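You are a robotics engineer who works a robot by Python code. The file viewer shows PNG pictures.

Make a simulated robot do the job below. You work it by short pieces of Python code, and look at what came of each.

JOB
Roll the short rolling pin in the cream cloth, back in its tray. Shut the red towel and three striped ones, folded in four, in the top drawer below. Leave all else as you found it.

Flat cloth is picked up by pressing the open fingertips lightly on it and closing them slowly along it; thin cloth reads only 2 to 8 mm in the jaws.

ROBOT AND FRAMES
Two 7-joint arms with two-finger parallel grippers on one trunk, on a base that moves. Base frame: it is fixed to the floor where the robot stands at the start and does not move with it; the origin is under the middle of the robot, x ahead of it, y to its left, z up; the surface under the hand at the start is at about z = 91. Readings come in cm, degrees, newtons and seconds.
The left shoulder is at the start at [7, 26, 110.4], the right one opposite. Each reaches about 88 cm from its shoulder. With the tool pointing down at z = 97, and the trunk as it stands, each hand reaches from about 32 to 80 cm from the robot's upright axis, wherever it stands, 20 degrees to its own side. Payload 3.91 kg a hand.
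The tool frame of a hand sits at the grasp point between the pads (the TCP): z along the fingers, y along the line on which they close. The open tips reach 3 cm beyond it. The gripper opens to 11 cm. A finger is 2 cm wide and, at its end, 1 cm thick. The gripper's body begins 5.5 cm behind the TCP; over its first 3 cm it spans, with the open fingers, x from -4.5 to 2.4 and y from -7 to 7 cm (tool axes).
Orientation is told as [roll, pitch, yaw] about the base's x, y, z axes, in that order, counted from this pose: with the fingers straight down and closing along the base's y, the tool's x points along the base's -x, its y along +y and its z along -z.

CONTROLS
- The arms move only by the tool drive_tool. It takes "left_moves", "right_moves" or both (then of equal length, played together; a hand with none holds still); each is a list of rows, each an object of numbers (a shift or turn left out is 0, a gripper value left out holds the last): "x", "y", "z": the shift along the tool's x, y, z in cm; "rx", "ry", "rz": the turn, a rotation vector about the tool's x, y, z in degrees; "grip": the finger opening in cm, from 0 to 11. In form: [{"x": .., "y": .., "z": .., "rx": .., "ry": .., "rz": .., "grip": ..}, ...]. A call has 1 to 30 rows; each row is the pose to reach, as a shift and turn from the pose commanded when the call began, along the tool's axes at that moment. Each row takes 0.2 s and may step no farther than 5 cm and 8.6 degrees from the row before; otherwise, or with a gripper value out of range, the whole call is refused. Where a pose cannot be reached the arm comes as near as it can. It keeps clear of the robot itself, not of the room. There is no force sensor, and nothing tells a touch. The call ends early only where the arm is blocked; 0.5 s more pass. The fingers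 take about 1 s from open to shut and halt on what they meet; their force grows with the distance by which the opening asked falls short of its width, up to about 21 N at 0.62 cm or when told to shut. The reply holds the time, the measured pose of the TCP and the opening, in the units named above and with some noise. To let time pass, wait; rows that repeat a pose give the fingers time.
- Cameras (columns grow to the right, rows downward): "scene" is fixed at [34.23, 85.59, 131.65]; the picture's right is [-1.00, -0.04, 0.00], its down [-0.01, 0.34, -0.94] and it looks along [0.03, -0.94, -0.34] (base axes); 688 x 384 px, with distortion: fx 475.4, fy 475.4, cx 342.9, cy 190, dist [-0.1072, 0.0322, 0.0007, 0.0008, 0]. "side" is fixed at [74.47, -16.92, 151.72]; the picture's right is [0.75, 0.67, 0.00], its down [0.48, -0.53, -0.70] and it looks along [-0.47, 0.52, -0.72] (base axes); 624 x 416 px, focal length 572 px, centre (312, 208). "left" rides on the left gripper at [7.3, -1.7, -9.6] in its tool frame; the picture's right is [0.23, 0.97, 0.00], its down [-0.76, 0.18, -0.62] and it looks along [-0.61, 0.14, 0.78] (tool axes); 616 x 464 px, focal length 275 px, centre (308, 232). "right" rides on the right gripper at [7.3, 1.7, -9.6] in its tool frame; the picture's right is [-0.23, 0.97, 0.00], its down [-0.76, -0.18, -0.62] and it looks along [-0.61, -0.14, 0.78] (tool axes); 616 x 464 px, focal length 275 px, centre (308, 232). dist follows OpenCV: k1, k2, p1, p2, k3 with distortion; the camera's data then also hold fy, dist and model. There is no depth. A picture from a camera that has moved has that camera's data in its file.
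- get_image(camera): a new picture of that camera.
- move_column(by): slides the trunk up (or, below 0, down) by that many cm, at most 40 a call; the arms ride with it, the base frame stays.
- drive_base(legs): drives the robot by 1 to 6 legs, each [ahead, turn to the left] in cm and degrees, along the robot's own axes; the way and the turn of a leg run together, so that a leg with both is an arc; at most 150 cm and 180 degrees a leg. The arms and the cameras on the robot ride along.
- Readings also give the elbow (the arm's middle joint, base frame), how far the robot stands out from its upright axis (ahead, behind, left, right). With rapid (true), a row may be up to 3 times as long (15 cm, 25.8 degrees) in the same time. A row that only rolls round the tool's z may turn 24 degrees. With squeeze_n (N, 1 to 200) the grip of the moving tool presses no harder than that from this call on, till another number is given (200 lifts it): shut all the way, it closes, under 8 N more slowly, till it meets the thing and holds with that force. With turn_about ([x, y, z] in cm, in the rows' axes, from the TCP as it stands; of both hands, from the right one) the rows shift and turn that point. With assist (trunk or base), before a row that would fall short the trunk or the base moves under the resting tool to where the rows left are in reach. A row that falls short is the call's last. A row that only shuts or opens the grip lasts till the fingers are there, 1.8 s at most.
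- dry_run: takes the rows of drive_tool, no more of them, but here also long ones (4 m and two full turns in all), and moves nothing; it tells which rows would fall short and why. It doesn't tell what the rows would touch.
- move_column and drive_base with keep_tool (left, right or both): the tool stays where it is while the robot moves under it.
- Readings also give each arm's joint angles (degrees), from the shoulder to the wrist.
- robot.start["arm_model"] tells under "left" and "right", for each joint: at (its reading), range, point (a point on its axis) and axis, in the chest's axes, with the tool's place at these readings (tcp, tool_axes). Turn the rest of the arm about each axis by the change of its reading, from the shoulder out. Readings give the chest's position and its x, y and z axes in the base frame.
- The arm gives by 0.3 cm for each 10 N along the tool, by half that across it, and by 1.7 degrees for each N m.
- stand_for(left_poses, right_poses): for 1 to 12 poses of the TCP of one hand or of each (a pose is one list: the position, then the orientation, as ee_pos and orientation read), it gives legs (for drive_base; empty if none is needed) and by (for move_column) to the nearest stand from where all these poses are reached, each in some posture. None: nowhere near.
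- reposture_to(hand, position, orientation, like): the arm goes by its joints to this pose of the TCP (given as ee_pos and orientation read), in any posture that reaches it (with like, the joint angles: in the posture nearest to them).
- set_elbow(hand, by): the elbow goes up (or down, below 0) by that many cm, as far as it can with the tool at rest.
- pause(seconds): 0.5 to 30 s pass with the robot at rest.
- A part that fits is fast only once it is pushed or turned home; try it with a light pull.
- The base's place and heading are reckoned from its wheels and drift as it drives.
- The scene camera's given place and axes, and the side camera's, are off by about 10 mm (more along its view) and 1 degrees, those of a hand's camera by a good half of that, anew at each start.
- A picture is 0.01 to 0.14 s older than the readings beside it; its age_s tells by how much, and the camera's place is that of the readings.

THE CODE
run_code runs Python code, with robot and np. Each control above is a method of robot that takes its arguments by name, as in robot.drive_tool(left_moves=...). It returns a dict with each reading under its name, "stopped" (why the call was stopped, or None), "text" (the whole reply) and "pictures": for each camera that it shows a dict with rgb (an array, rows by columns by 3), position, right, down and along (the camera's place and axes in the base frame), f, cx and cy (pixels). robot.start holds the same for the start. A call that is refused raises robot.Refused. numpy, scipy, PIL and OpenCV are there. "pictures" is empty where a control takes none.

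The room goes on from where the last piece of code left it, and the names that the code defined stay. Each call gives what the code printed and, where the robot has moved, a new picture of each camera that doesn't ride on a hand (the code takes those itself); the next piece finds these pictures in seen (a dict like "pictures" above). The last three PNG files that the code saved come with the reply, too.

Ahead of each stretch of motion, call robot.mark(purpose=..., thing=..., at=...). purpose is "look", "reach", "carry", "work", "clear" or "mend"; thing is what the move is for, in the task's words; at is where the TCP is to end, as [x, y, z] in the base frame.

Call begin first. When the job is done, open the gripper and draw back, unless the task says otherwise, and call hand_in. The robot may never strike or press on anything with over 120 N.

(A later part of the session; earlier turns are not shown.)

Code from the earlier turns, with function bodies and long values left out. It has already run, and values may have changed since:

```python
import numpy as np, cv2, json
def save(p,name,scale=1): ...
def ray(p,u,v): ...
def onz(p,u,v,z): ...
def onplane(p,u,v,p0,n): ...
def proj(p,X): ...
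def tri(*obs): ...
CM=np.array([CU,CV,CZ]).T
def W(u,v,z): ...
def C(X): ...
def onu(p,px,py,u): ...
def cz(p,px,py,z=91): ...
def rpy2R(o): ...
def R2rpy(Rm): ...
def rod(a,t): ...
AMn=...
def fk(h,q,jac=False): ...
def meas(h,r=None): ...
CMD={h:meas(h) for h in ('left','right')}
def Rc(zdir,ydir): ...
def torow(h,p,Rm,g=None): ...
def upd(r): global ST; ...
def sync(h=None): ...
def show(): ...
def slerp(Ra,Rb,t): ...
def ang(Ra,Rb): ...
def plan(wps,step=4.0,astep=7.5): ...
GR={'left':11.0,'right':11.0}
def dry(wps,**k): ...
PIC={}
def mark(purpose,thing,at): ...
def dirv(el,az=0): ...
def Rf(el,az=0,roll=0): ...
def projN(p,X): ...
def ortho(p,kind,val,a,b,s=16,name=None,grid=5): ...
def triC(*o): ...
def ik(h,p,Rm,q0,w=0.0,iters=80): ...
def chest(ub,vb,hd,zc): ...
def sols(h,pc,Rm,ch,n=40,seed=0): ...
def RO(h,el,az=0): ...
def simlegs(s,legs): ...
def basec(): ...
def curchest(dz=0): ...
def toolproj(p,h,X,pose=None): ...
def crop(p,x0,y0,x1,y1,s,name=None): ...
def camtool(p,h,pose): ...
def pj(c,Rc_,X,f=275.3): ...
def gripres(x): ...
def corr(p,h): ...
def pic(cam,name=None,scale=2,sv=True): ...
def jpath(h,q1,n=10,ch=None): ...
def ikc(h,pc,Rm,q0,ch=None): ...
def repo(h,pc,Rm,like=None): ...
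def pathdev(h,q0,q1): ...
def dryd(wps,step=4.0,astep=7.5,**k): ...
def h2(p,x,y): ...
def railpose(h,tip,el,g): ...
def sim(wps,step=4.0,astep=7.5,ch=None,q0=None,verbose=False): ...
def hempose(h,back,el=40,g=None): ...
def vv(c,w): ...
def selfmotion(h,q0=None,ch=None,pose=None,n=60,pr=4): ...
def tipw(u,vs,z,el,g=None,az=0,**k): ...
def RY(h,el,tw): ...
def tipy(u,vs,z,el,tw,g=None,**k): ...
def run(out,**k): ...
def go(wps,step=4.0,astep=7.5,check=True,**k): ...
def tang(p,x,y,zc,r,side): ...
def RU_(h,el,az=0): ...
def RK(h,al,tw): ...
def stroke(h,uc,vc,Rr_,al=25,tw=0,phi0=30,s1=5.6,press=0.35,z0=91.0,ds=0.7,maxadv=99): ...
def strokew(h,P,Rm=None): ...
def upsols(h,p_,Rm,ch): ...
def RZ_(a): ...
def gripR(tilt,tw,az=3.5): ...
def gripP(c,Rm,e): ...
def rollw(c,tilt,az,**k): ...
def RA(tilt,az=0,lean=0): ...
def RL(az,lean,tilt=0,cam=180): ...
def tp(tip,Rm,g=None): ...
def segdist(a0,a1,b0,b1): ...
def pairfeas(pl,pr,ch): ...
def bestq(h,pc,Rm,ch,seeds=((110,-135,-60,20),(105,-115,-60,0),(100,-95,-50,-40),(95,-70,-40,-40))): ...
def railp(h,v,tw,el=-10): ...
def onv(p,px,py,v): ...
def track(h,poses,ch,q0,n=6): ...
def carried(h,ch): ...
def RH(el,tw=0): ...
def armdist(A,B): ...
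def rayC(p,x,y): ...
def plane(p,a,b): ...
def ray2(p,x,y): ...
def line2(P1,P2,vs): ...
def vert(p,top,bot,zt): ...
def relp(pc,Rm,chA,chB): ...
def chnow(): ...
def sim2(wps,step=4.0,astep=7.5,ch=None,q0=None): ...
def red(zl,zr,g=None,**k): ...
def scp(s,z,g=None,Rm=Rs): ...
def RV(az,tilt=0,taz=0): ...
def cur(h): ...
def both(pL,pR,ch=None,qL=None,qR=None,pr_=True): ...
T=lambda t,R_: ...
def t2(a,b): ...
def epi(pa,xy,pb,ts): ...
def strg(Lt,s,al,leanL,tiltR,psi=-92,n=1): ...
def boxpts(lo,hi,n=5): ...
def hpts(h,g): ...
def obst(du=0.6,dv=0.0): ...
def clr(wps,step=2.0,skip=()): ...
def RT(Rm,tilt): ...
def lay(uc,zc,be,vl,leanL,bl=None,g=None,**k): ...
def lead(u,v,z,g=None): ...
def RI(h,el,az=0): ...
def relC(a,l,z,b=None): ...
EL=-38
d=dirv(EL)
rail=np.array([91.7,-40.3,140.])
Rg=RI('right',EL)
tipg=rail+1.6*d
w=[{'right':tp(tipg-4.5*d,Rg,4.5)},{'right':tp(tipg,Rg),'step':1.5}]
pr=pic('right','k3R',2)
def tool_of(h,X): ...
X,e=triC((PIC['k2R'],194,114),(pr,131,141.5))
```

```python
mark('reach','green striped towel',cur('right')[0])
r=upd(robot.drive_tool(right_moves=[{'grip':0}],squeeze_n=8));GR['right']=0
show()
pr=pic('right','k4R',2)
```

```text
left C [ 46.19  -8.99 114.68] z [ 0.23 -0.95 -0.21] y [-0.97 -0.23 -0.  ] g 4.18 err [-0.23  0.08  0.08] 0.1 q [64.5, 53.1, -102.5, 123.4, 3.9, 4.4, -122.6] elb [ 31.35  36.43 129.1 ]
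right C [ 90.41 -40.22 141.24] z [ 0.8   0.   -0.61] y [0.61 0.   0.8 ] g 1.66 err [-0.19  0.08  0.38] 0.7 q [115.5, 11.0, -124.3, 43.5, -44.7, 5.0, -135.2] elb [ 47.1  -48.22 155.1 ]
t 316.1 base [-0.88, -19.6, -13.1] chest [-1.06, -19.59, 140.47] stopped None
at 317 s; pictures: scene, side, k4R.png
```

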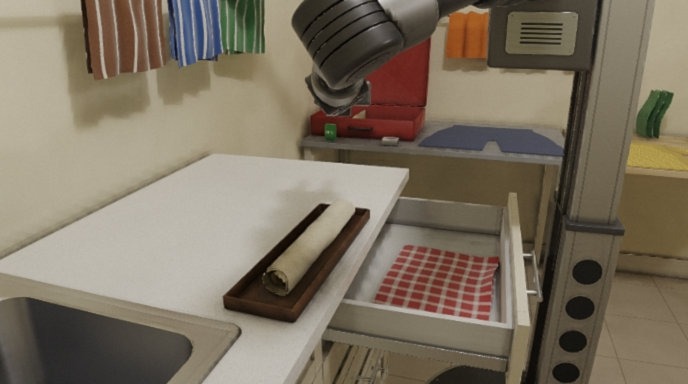

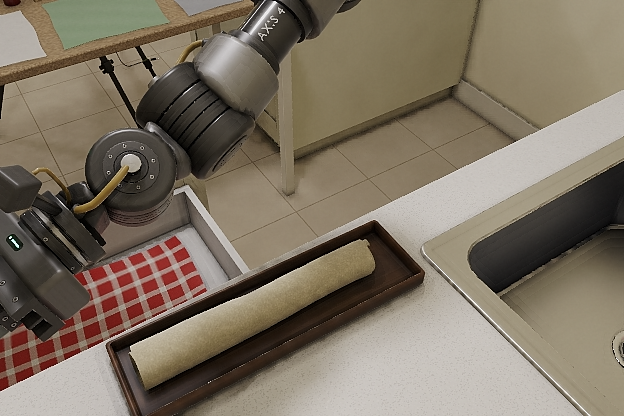

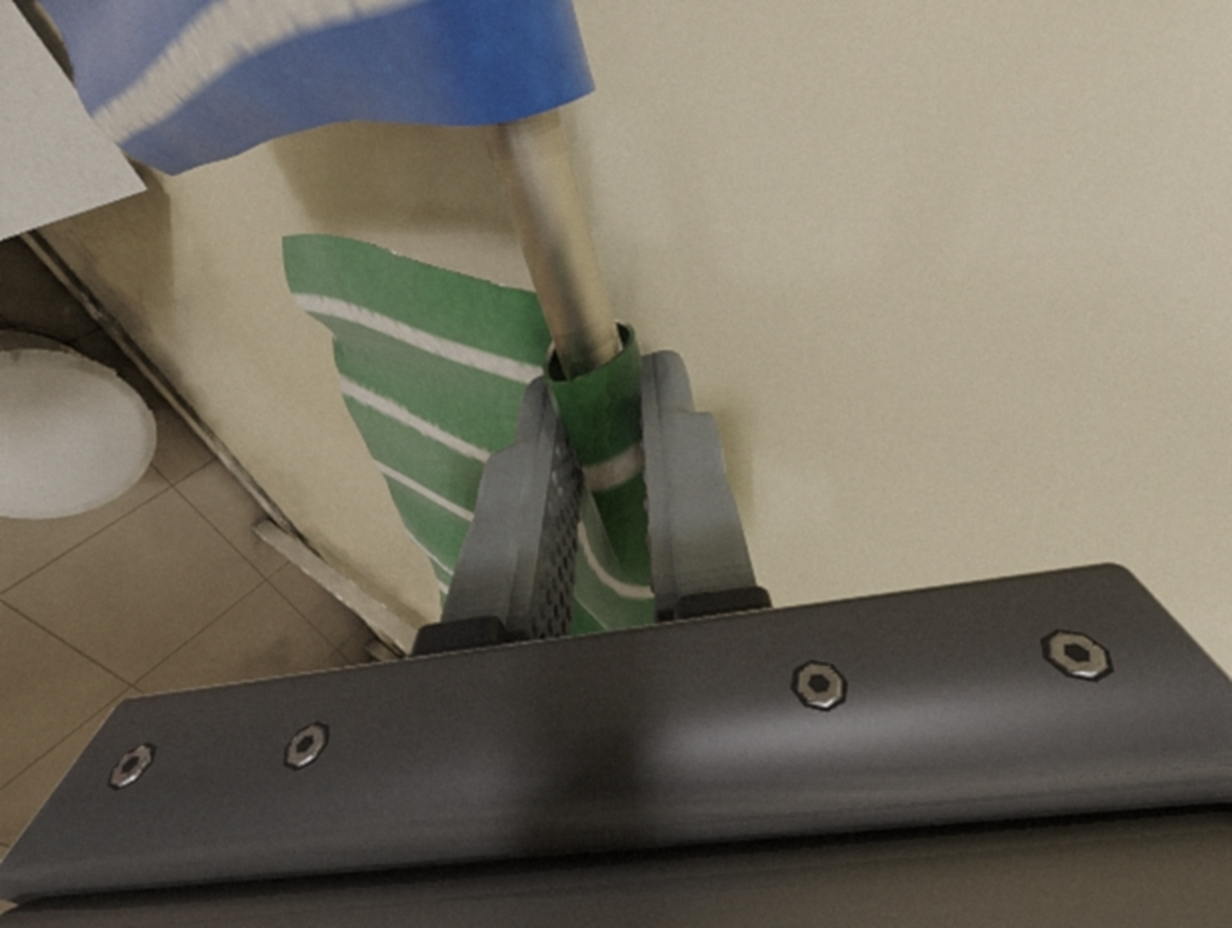

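```python
p0=C(CMD['right'][0])
w=[{'right':(p0-1.0*d,Rg,None),'step':0.5},{'right':(p0-3.6*d,Rg,None),'step':0.2}]
mark('carry','green striped towel',p0-3.6*d)
go(w);show()
pr=pic('right','k5R',2)
```

```text
left C [ 46.19  -9.02 114.69] z [ 0.23 -0.95 -0.21] y [-0.97 -0.23 -0.  ] g 4.18 err [-0.23  0.05  0.09] 0.2 q [64.6, 53.1, -102.4, 123.4, 3.9, 4.4, -122.5] elb [ 31.35  36.43 129.1 ]
right C [ 87.47 -40.24 143.28] z [ 0.79 -0.   -0.61] y [0.61 0.   0.79] g 0.3 err [-0.29  0.06  0.2 ] 0.3 q [120.3, 14.9, -122.4, 54.6, -48.4, 1.1, -131.8] elb [ 45.44 -50.86 157.8 ]
t 320.0 base [-0.88, -19.6, -13.1] chest [-1.07, -19.63, 140.47] stopped None
at 321 s; pictures: scene, side, k5R.png
```

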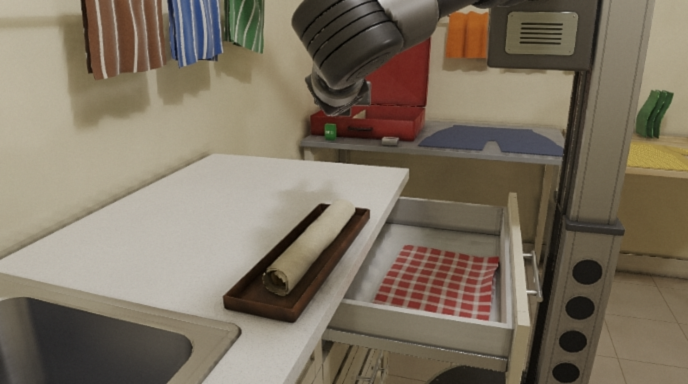

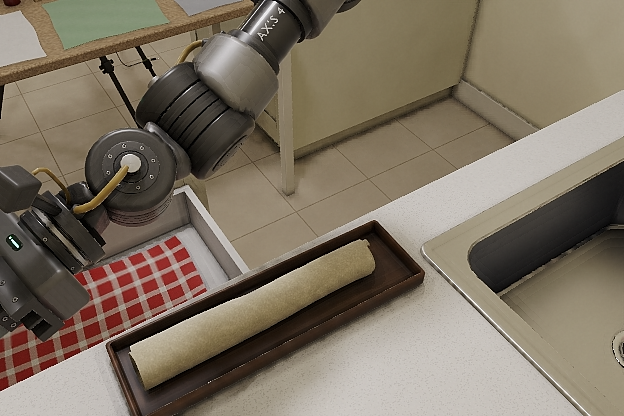

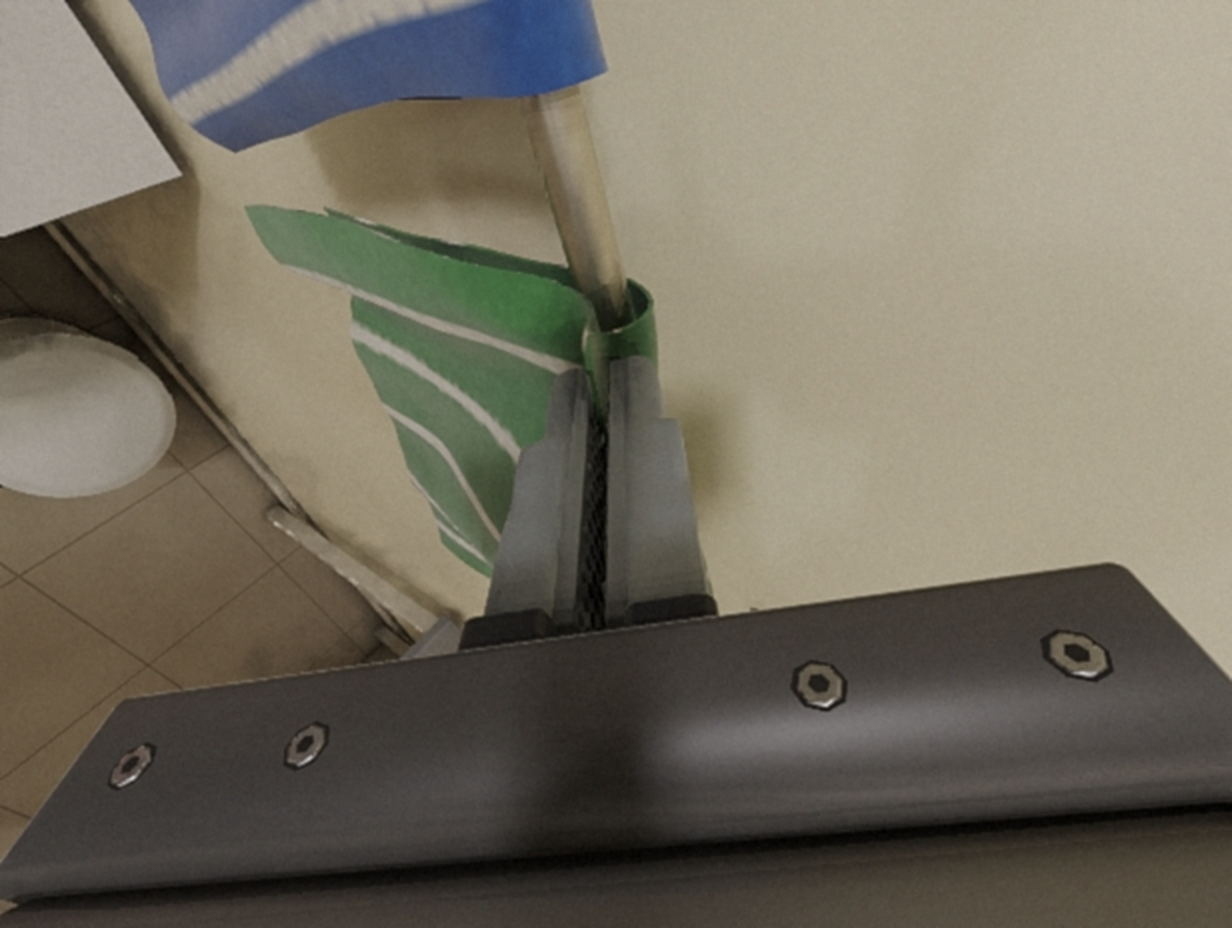

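```python
crop(pr,260,120,350,240,9,'k5c')
print(AMn['left']['rg'],AMn['right']['rg'])
```

```text
[[ -66.  170.]
 [ -23.  147.]
 [-147.  147.]
 [   2.  144.]
 [ -84.   84.]
 [-115.  115.]
 [-172.  172.]] [[ -66.  170.]
 [ -23.  147.]
 [-147.  147.]
 [   2.  144.]
 [ -84.   84.]
 [-115.  115.]
 [-172.  172.]]
at 321 s; pictures: k5c.png
```

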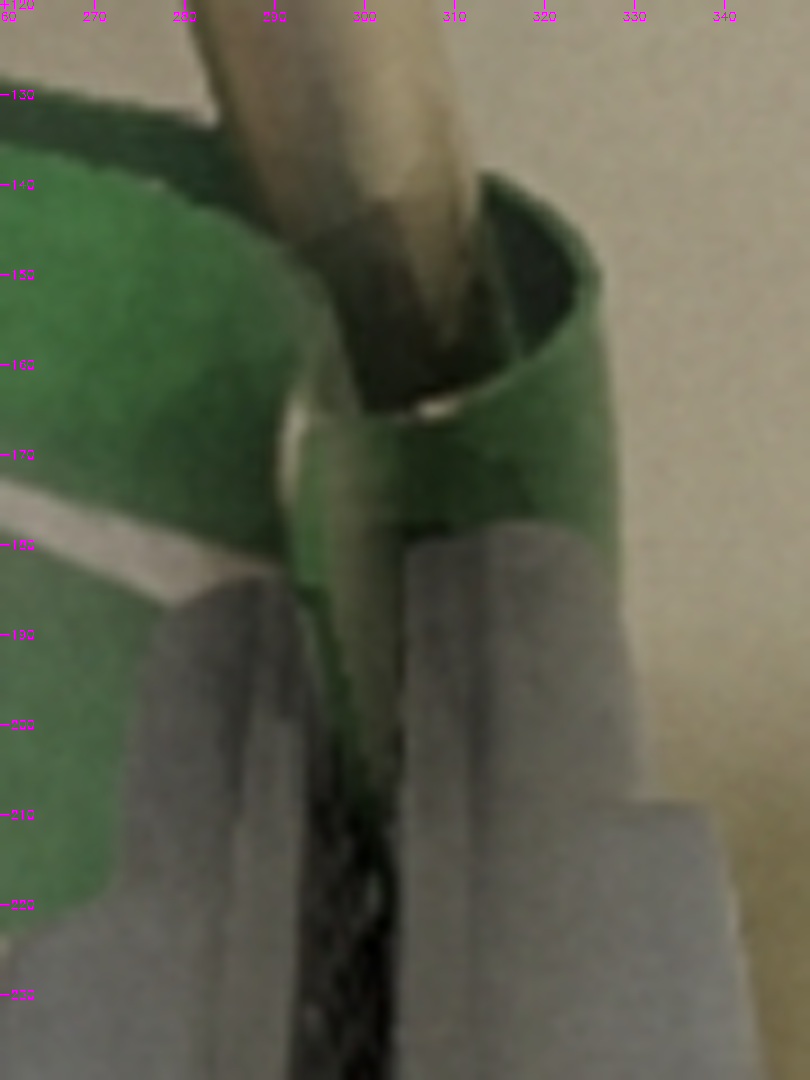

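```python
def trc(h,Ht,s,al,lean,tiltT,psi,bite=4.0,n=1,g=None):
    "h holds at tip Ht; the other hand's pad centre is s along the edge; psi = azimuth holder->tracer"
    o='left' if h=='right' else 'right';e=dirv(0,psi);Ht=np.array(Ht,float)
    RHd=RV(psi,lean,psi);RTr=RV(psi+180,tiltT,psi+180)
    G=Ht-0.7*C(RHd[:,2])
    P=G+s*(np.sin(np.radians(al))*e+[0,0,-np.cos(np.radians(al))])
    return {h:tp(Ht,RHd),o:tp(P+bite/2*C(RTr[:,2]),RTr,g),'n':n}
def zl(h,u,z,vH,s,tH,tT,lean=35,leanT=8,bite=4.0,psi=None,g=None,**k):
    "grip line at (u,z); holder at v=vH; tilt toward +u"
    o='left' if h=='right' else 'right';psi=(90 if h=='right' else -90) if psi is None else psi
    RHd=RT(RV(psi,lean,psi),tH);RTr=RT(RV(psi+180,leanT,psi+180),tT);G=np.array([u,vH,z]);P=G+s*dirv(0,psi)
    return dict({h:tp(G+0.7*C(RHd[:,2]),RHd,g),o:tp(P+bite/2*C(RTr[:,2]),RTr,g)},**k)
def bothw(ws,ch=None,qL=None,qR=None,pr_=True): return both([w['left'][:2] for w in ws],[w['right'][:2] for w in ws],ch,qL,qR,pr_)
b0=basec();print(b0)
pull=[{'right':(np.array([78,-40.5,148.5]),RI('right',-42),None)},{'right':(np.array([66,-40,147]),RI('right',-62),None)},{'right':(np.array([55,-37,140]),RI('right',-85),None)}]
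sim2(pull);print(dryd(pull))
Q=sim(pull)
for leg,cz_ in [([-22,15],140.4),([-22,15],128),([-22,22],140.4)]:
    b=simlegs(b0,[leg]);ch=chest(*b,cz_);hd=b[2];print('base',b.round(1),cz_)
    pR,RR=fk('right',Q['right'])[:2];pR=C(ch[0]+ch[1]@pR);RR=ch[1]@RR
    Ht=relC(44,-10,cz_-23.4,b);psi=hd+101
    ws=[{'left':carried('left',ch),'right':(pR,RR)},trc('right',Ht,3,0,0,80,psi),trc('right',Ht,8,25,15,60,psi-5),trc('right',Ht,13,55,28,35,psi-12),trc('right',Ht,17,88,35,8,95)]
    for u,z,tH,tT in [(22,100,0,0),(28,96,5,5),(32,89.5,10,15),(31,85,15,25),(27,81,15,35)]:
        ws.append(zl('right',u,z,-2,17,tH,tT))
    bothw(ws,ch,None,Q['right'])
```

```text
[  4.36 -19.13   2.3 ]
left n 11 err 0.0 margin 21 minz elb 129 w5 121 end [  65   53 -102  123    4    4 -122] elb [ 31.  36. 129.]
right n 11 err 0.0 margin 2 minz elb 160 w5 162 end [ 135   25 -109  102  -82   35 -104] elb [ 39. -57. 165.]
arm dist [57, 57, 56, 54, 52, 50, 49, 46, 44, 41, 39]
(11, 'every row is in reach')
right rows 11 ikerr 0.0 margin 2 min z elbow 160 w5 162 w6 157 max u w5 64 w6 70 end q [ 135.   25. -109.  102.  -82.   35. -104.] elb [ 39. -57. 165.]
base [-17.3 -22.9  17.3] 140.4
  L 22  0.0 [  63   26  -99  113    5  -12 -120] R  5  0.0 [ 113   14 -108  118  -69   14  -89] elbz 124 154 d 5
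  L 30  0.0 [  74   26 -104  114  -14  -13 -108] R 19  0.0 [ 108   27 -105  121  -61   11  -90] elbz 130 151 d 10
  L 29  0.0 [  91   24 -109  115  -38   -5  -95] R 19  0.0 [ 103   37 -102  125  -52    6  -89] elbz 140 147 d 15
  L 25  0.0 [ 110   13 -113  108  -59   15  -97] R 14  0.0 [  99   43 -101  130  -47   -4  -81] elbz 152 145 d 19
  L 18  0.0 [  95   33 -129  102  -48    2 -130] R 15  0.0 [  76   11 -107  106  -38  -28  -83] elbz 141 130 d 18
  L 18  0.0 [  89   27 -128   89  -42    2 -136] R 35  0.0 [  73   12 -110   95  -31  -25  -96] elbz 138 128 d 18
  L 19  0.0 [  80   25 -128   78  -30   -4 -143] R 33  0.0 [  67   10 -114   82  -21  -22 -108] elbz 132 125 d 18
  L 18  0.0 [  72   28 -129   79  -15  -14 -151] R 29  0.0 [  62    8 -118   77  -13  -26 -115] elbz 128 121 d 18
  L  9  0.0 [  63   32 -132   81    6  -23 -163] R 27  0.0 [  57    5 -120   74   -8  -29 -117] elbz 123 118 d 18
base [-17.3 -22.9  17.3] 128
  L 22  0.0 [  63   26  -99  113    5  -12 -120] R  5  0.0 [ 113   14 -108  118  -69   14  -89] elbz 111 141 d 5
  L 30  0.0 [  74   26 -104  114  -14  -13 -108] R 19  0.0 [ 108   27 -105  121  -61   11  -90] elbz 118 138 d 10
  L 29  0.0 [  91   24 -109  115  -38   -5  -95] R 19  0.0 [ 103   37 -102  125  -52    6  -89] elbz 128 134 d 15
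  L 25  0.0 [ 110   13 -113  108  -59   15  -97] R 14  0.0 [  99   43 -101  130  -47   -4  -81] elbz 140 132 d 19
  L 23  0.0 [ 110   36 -124  111  -57   12 -124] R 15  0.0 [  92   10 -102  116  -47  -21  -64] elbz 137 129 d 18
  L 22  0.0 [ 103   31 -125   99  -52    8 -130] R 32  0.0 [  88   13 -105  107  -42  -21  -78] elbz 134 126 d 18
  L 22  0.0 [  94   31 -125   93  -40   -3 -136] R 36  0.0 [  81   13 -110   98  -34  -24  -93] elbz 129 121 d 18
  L 21  0.0 [  87   35 -126   97  -28  -17 -143] R 34  0.0 [  76   11 -113   96  -28  -32  -99] elbz 124 118 d 18
  L 13  0.0 [  77   41 -129  103   -8  -31 -159] R 31  0.0 [  71    9 -116   97  -23  -38 -102] elbz 120 114 d 18
base [-16.9 -24.2  24.3] 140.4
  L 22  0.0 [  63   26  -99  113    5  -12 -120] R  5  0.0 [ 113   14 -108  118  -69   14  -89] elbz 124 154 d 5
  L 30  0.0 [  74   26 -104  114  -14  -13 -108] R 19  0.0 [ 108   27 -105  121  -61   11  -90] elbz 130 151 d 10
  L 29  0.0 [  91   24 -109  115  -38   -5  -95] R 19  0.0 [ 103   37 -102  125  -52    6  -89] elbz 140 147 d 15
  L 26  0.0 [ 110   11 -114  102  -58   18 -107] R 11  0.0 [ 100   42 -101  133  -48  -10  -72] elbz 152 145 d 19
  L 18  0.0 [  95   24 -129   95  -47    7 -134] R 13  0.0 [  75   16 -107  111  -38  -33  -79] elbz 141 130 d 18
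  L 18  0.0 [  89   18 -129   80  -42    8 -140] R 38  0.0 [  72   18 -109  100  -30  -30  -93] elbz 138 128 d 18
  L 18  0.0 [  79   16 -129   69  -30    2 -146] R 34  0.0 [  67   17 -113   87  -20  -27 -106] elbz 132 125 d 18
  L 17  0.0 [  72   20 -130   70  -16   -8 -152] R 30  0.0 [  61   14 -117   82  -11  -31 -113] elbz 127 121 d 18
  L 10  0.0 [  64   25 -132   74    3  -17 -162] R 28  0.0 [  56   11 -119   79   -5  -34 -116] elbz 123 118 d 18
at 321 s; pictures: scene, side
```

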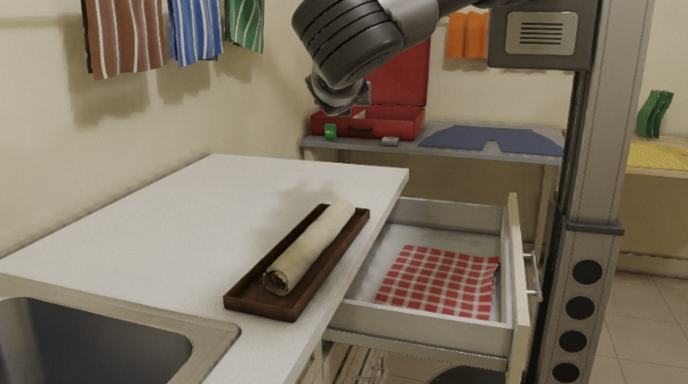

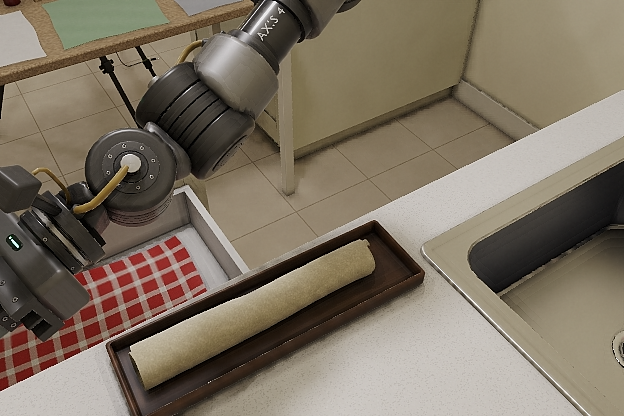

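```python
r=upd(robot.drive_tool(right_moves=[{'grip':0}],squeeze_n=200))
pull=[{'right':(np.array([79,-40.5,148]),RI('right',-42),None),'step':2.0},{'right':(np.array([67,-40.3,146]),RI('right',-58),None),'step':2.5},{'right':(np.array([56,-38,136]),RI('right',-76),None),'step':3}]
sim2(pull)
mark('carry','green striped towel',[56,-38,136])
go(pull);show()
pr=pic('right','k6R',2);pl=pic('left','k6L',2)
```

```text
left n 17 err 0.0 margin 21 minz elb 129 w5 121 end [  65   53 -102  123    4    4 -122] elb [ 31.  36. 129.]
right n 17 err 0.0 margin 8 minz elb 159 w5 161 end [ 133   29 -110  112  -76   21  -96] elb [ 39. -60. 163.]
arm dist [57, 57, 57, 57, 57, 56, 55, 53, 52, 50, 49, 47, 45, 43, 41, 39, 37]
left C [ 46.2   -9.03 114.69] z [ 0.23 -0.95 -0.21] y [-0.97 -0.23 -0.  ] g 4.18 err [-0.23  0.04  0.09] 0.2 q [64.6, 53.2, -102.4, 123.4, 3.9, 4.4, -122.5] elb [ 31.35  36.43 129.1 ]
right C [ 55.73 -37.95 136.1 ] z [ 0.24 -0.   -0.97] y [ 0.97 -0.    0.24] g 0.3 err [-0.27  0.05  0.1 ] 0.2 q [137.8, 27.1, -117.8, 113.8, -68.4, 22.6, -94.1] elb [ 37.33 -58.69 165.4 ]
t 325.2 base [-0.88, -19.6, -13.1] chest [-1.07, -19.64, 140.46] stopped None
at 327 s; pictures: scene, side, k6R.png, k6L.png
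```

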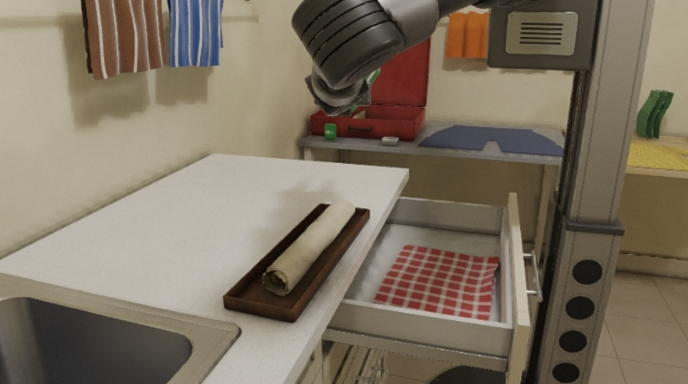

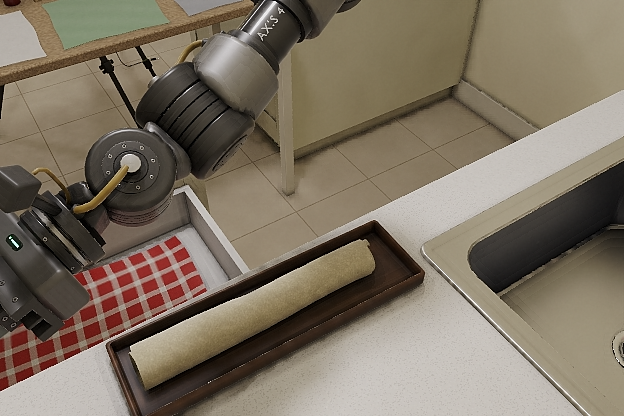

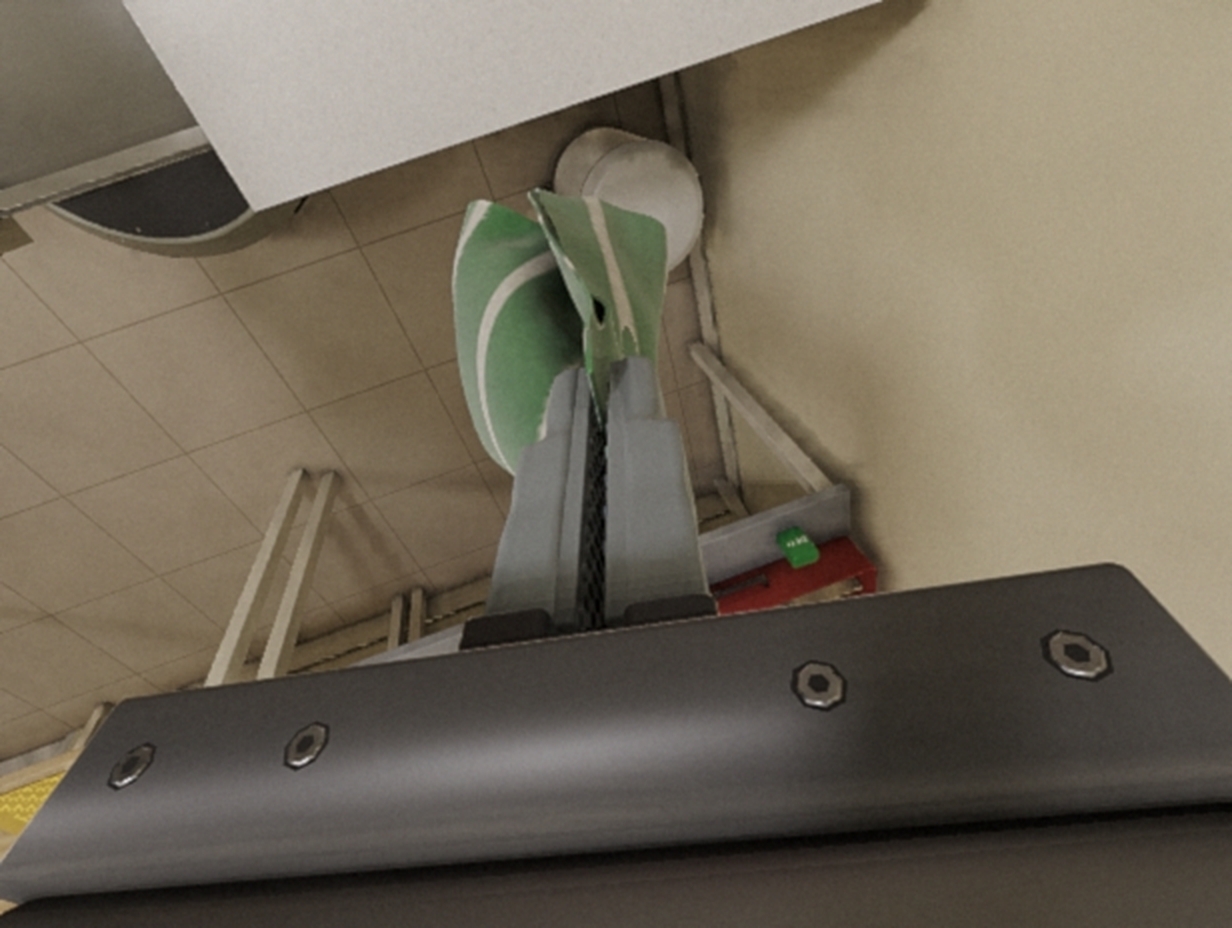

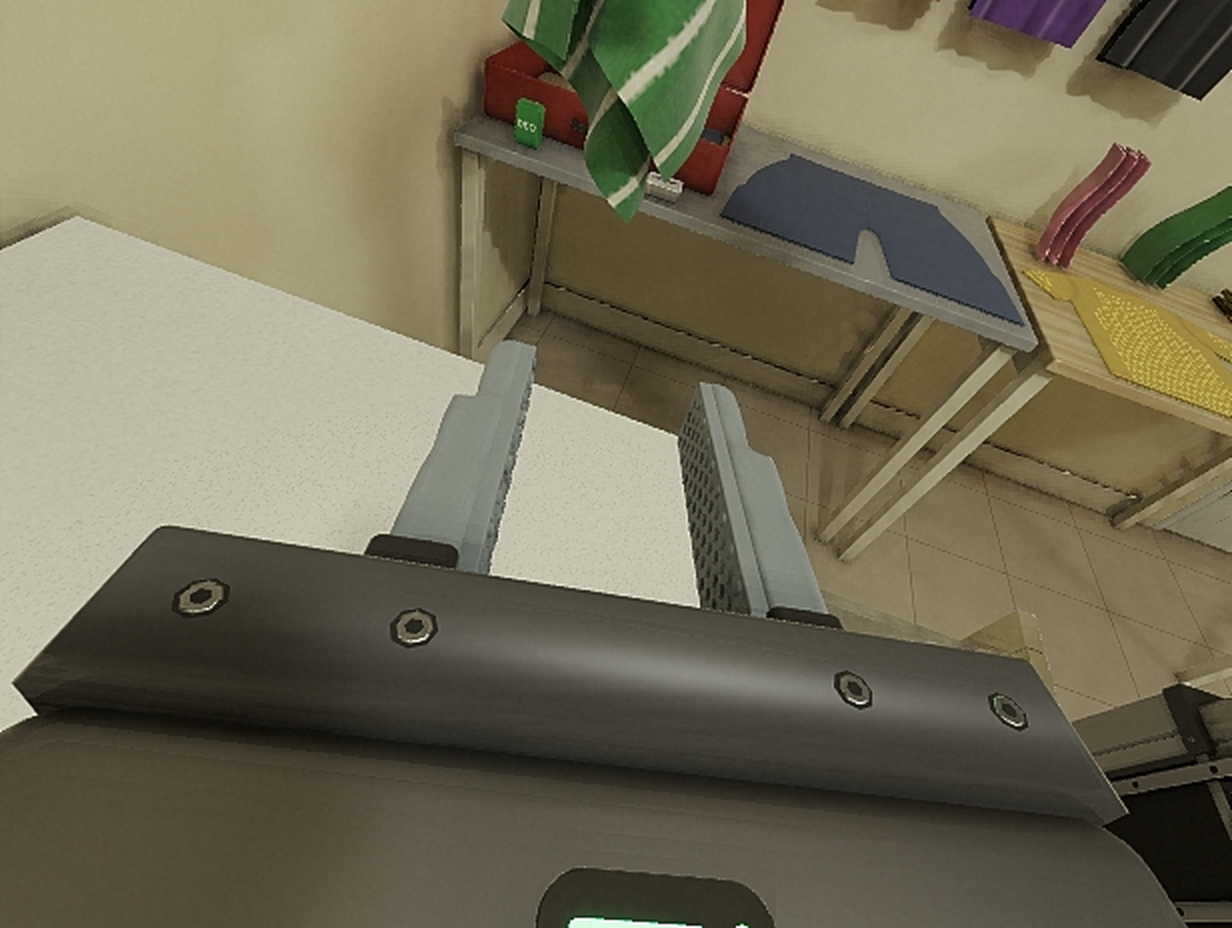

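```python
from scipy.spatial import cKDTree
def hh(w,gL=3.0,gR=0.3):
    X={}
    for h,g in(('left',gL),('right',gR)):
        p,Rm=w[h][:2];X[h]=np.array(p)+(hpts(h,g)@Rm.T)@CM
    dd,ii=cKDTree(X['left']).query(X['right']);k=dd.argmin()
    return round(dd[k],1),hpts('left',gL)[ii[k]].round(1),hpts('right',gR)[k].round(1)
b=simlegs(basec(),[[-22,15]]);Ht=relC(44,-10,117,b);psi=b[2]+101
for s,al,le,ti in [(3,0,0,80),(3.5,10,0,80),(3.5,15,0,80),(4,15,0,78),(8,25,15,60),(13,55,28,35),(16,88,35,8)]:
    print(s,al,hh(trc('right',Ht,s,al,le,ti,psi)))
mark('carry','green striped towel',tp(Ht,RV(psi))[0])
r=upd(robot.drive_base(legs=[[-22,15]]));sync();print(r['stopped'],basec())
b=basec();Ht=relC(44,-10,117);psi=b[2]+101
w=[{'right':tp(Ht,RV(psi))}];sim2(w,step=3)
go(w,step=3);show()
pr=pic('right','k7R',2);pl=pic('left','k7L',2)
```

```text
3 0 (np.float64(1.1), array([ 1. , -1.5, -0.2]), array([1. , 1.2, 3. ]))
3.5 10 (np.float64(1.7), array([ 1. , -1.5, -0.2]), array([1. , 1.2, 3. ]))
3.5 15 (np.float64(1.7), array([ 1. , -1.5,  0.8]), array([1. , 1.2, 3. ]))
4 15 (np.float64(2.2), array([ 1. , -1.5,  0.8]), array([1. , 1.2, 3. ]))
8 25 (np.float64(5.5), array([ 10. ,   0.5, -12.6]), array([10. , -0.5, -8.2]))
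13 55 (np.float64(7.8), array([ 10. ,   0.5, -12.6]), array([10. , -0.5, -8.2]))
16 88 (np.float64(5.8), array([ 10. ,   0.5, -11.5]), array([10. , -0.5, -8.2]))
None [-17.42 -22.63  16.8 ]
left n 7 err 0.0 margin 21 minz elb 129 w5 120 end [  64   53 -102  123    4    4 -123] elb [ -5.  38. 129.]
right n 7 err 0.0 margin 17 minz elb 157 w5 146 end [ 118   12 -117  118  -60   15  -88] elb [ 31. -41. 157.]
arm dist [34, 32, 29, 27, 24, 22, 19]
left C [ 20.47  -2.31 114.68] z [ 0.46 -0.86 -0.21] y [-0.88 -0.47 -0.  ] g 4.18 err [-0.02 -0.05  0.02] 0.0 q [64.5, 53.1, -102.4, 123.4, 3.9, 4.4, -122.6] elb [ -5.44  37.81 129.1 ]
right C [ 27.55 -19.47 119.97] z [ 0.  0. -1.] y [0.89 0.46 0.  ] g 0.26 err [-0.05  0.01 -0.03] 0.2 q [118.1, 12.3, -116.7, 118.0, -59.7, 15.1, -87.3] elb [ 30.64 -40.83 156.9 ]
t 333.0 base [-22.79, -17.19, 1.4] chest [-22.99, -17.38, 140.47] stopped None
at 335 s; pictures: scene, side, k7R.png, k7L.png
```

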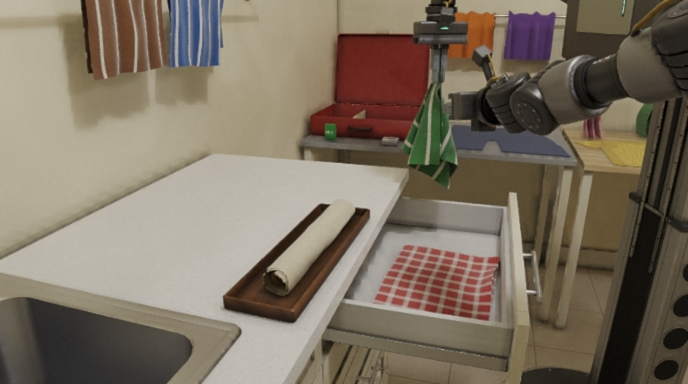

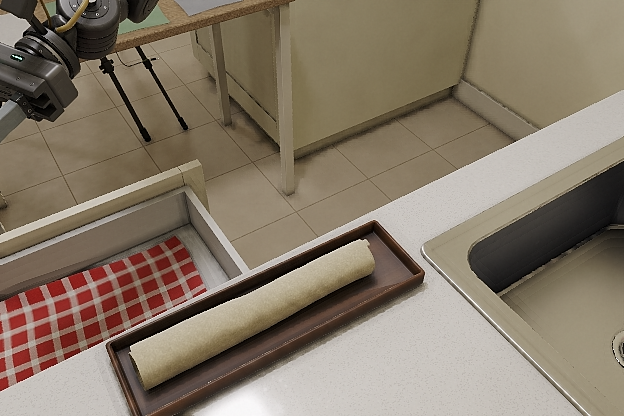

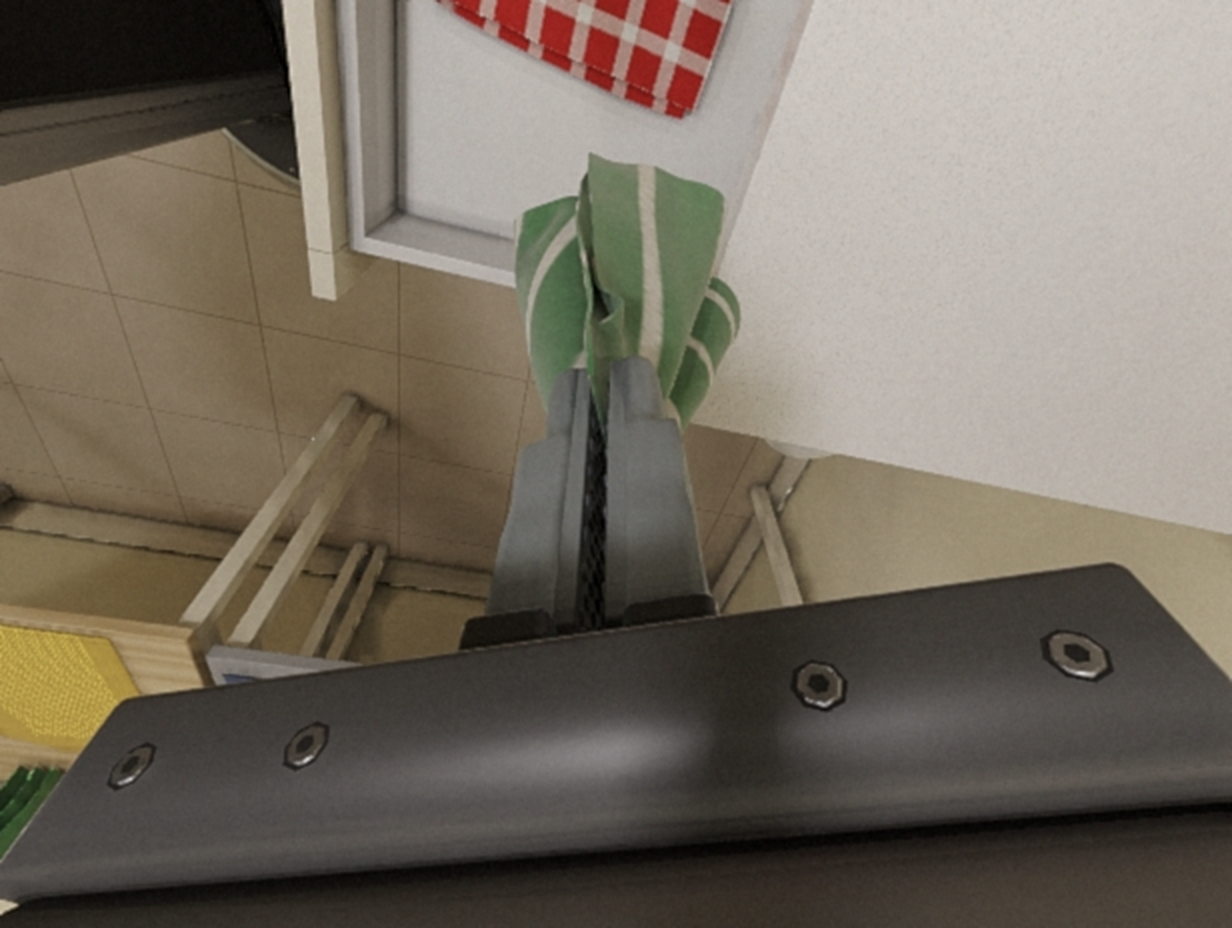

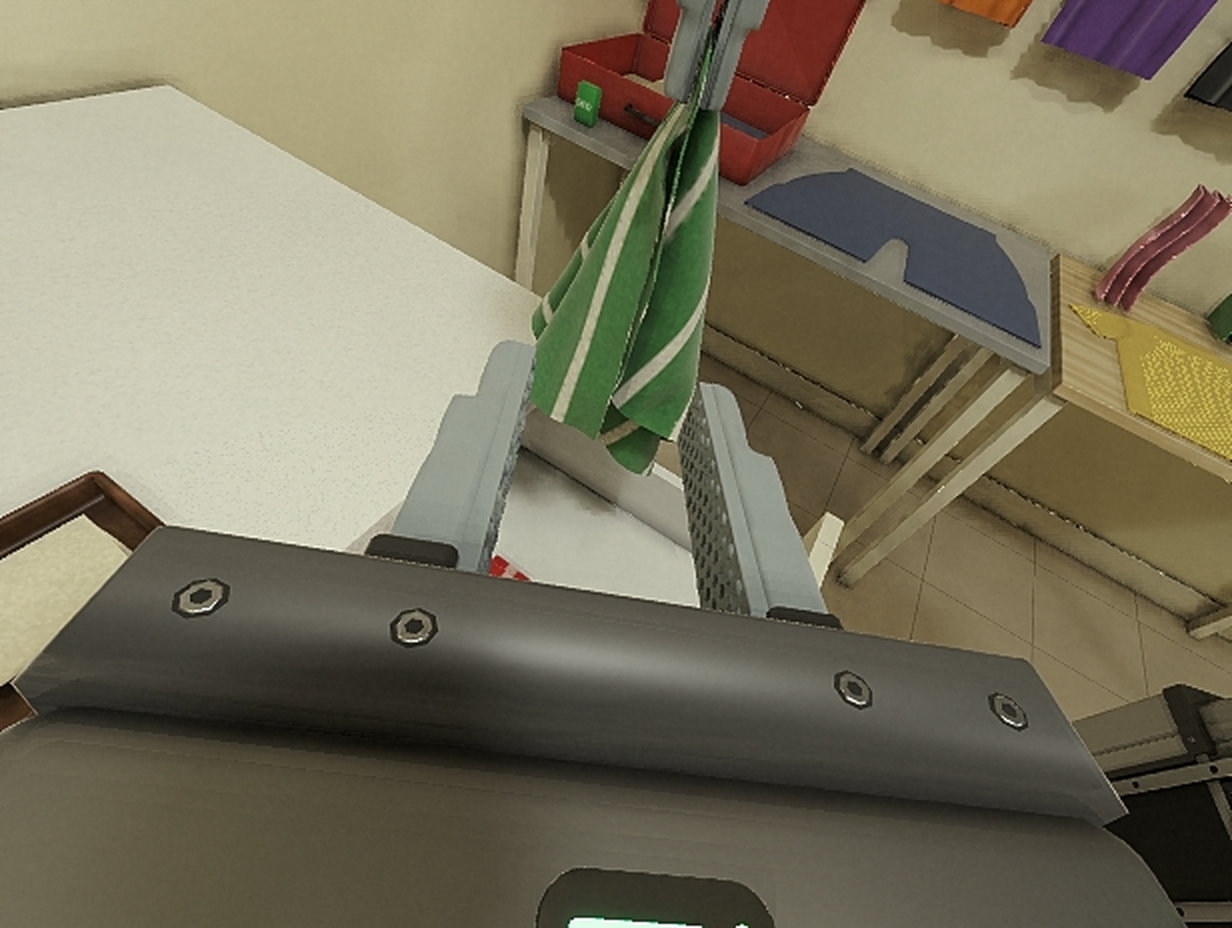

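```python
crop(pl,255,10,385,245,4,'k7a');crop(pr,245,65,380,225,6,'k7b');ps=pic('scene','k7S',sv=False);crop(ps,390,65,480,195,7,'k7c')
for a,b_ in [((297,219),(295,77)),((305,200),(293.5,87))]:
    X,e=triC((pl,*a),(pr,*b_));print(X.round(1),e,tool_of('right',X))
```

```text
[ 26.4 -17.5  97.7] [0.52, 0.52] [ 2.32 -0.17 22.29]
[ 26.3 -17.8 101. ] [0.41, 0.41] [ 2.08 -0.36 18.92]
at 337 s; pictures: k7a.png, k7b.png, k7c.png
```

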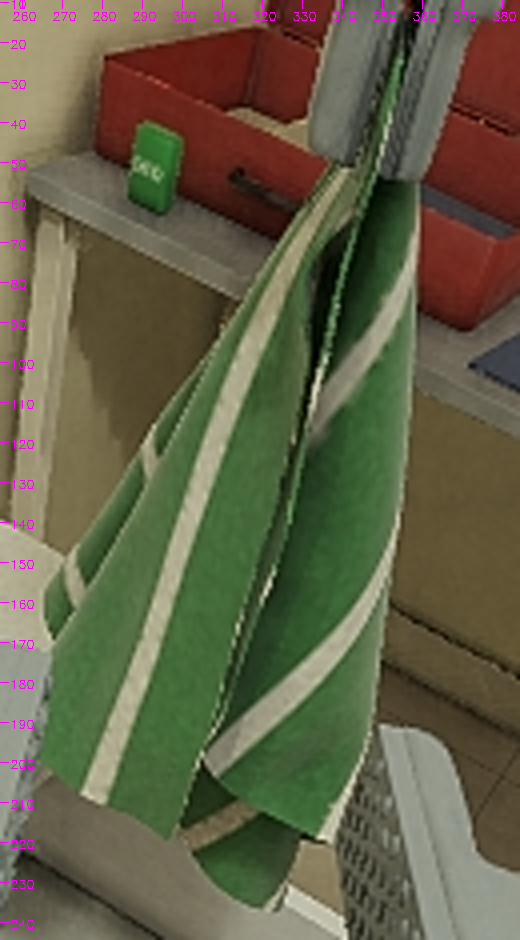

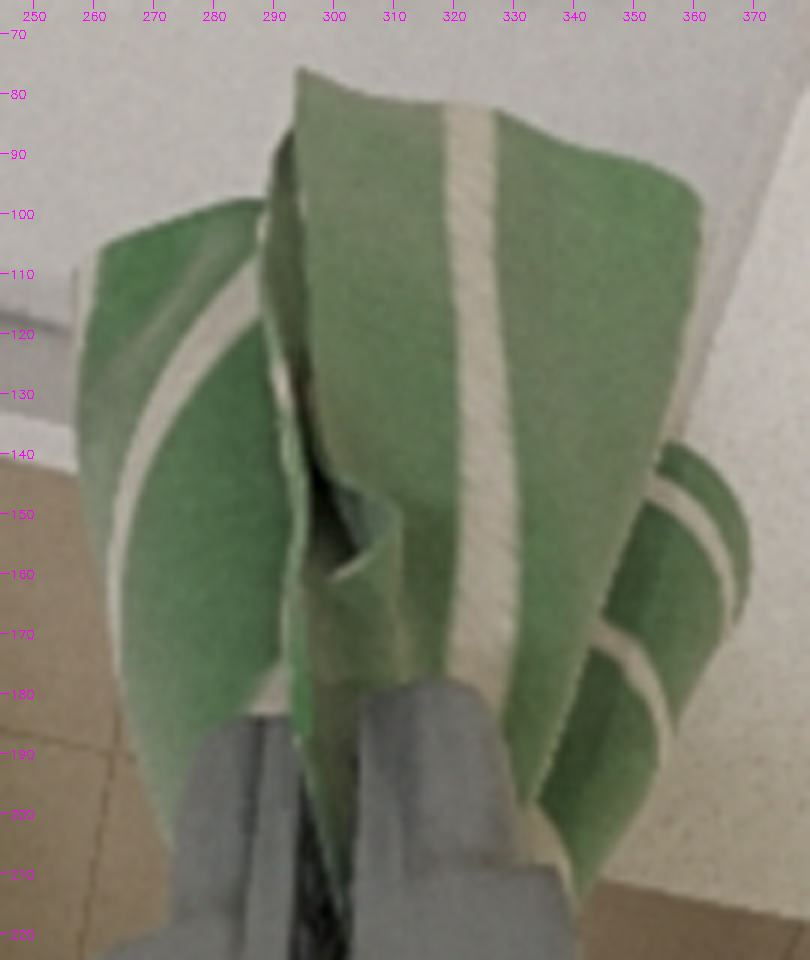

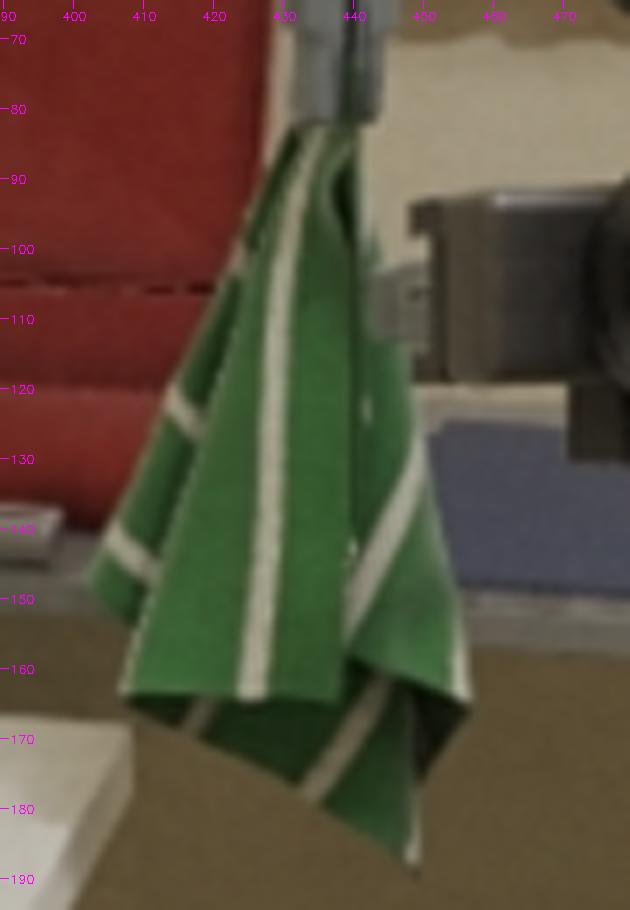

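```python
Ht=C(CMD['right'][0])+[0,0,-3]
wa=trc('right',Ht,2.9,0,0,80,psi,bite=3.7,g=4.2)
pre=(wa['left'][0]-5*C(wa['left'][1][:,2]),wa['left'][1],4.2)
w=[{'left':pre},{'left':wa['left'],'step':1.7}]
print(hh(wa,4.2));sim2(w)
mark('reach','green striped towel',wa['left'][0])
go(w);show()
pr=pic('right','k8R',2);pl=pic('left','k8L',2)
```

```text
(np.float64(1.3), array([ 1. ,  2.1, -0.2]), array([ 1. , -1.2,  3. ]))
left n 7 err 0.0 margin 21 minz elb 124 w5 119 end [  63   26  -99  113    5  -11 -119] elb [  7.  27. 124.]
right n 7 err 0.0 margin 24 minz elb 157 w5 146 end [ 118   12 -117  118  -60   15  -87] elb [ 31. -41. 157.]
arm dist [16, 13, 10, 7, 6, 5, 5]
left C [ 27.06 -18.38 115.04] z [ 0.46 -0.87 -0.17] y [-0.88 -0.47 -0.  ] g 4.18 err [-0.    0.1   0.04] 0.3 q [62.9, 26.3, -99.0, 113.5, 5.0, -11.3, -119.7] elb [  7.18  26.66 123.9 ]
right C [ 27.58 -19.47 120.  ] z [ 0.  0. -1.] y [0.89 0.46 0.  ] g 0.26 err [-0.01  0.01  0.  ] 0.2 q [118.2, 12.4, -116.7, 118.0, -59.7, 15.2, -87.3] elb [ 30.67 -40.93 157.  ]
t 339.3 base [-22.79, -17.19, 1.4] chest [-22.97, -17.37, 140.42] stopped None
at 341 s; pictures: scene, side, k8R.png, k8L.png
```

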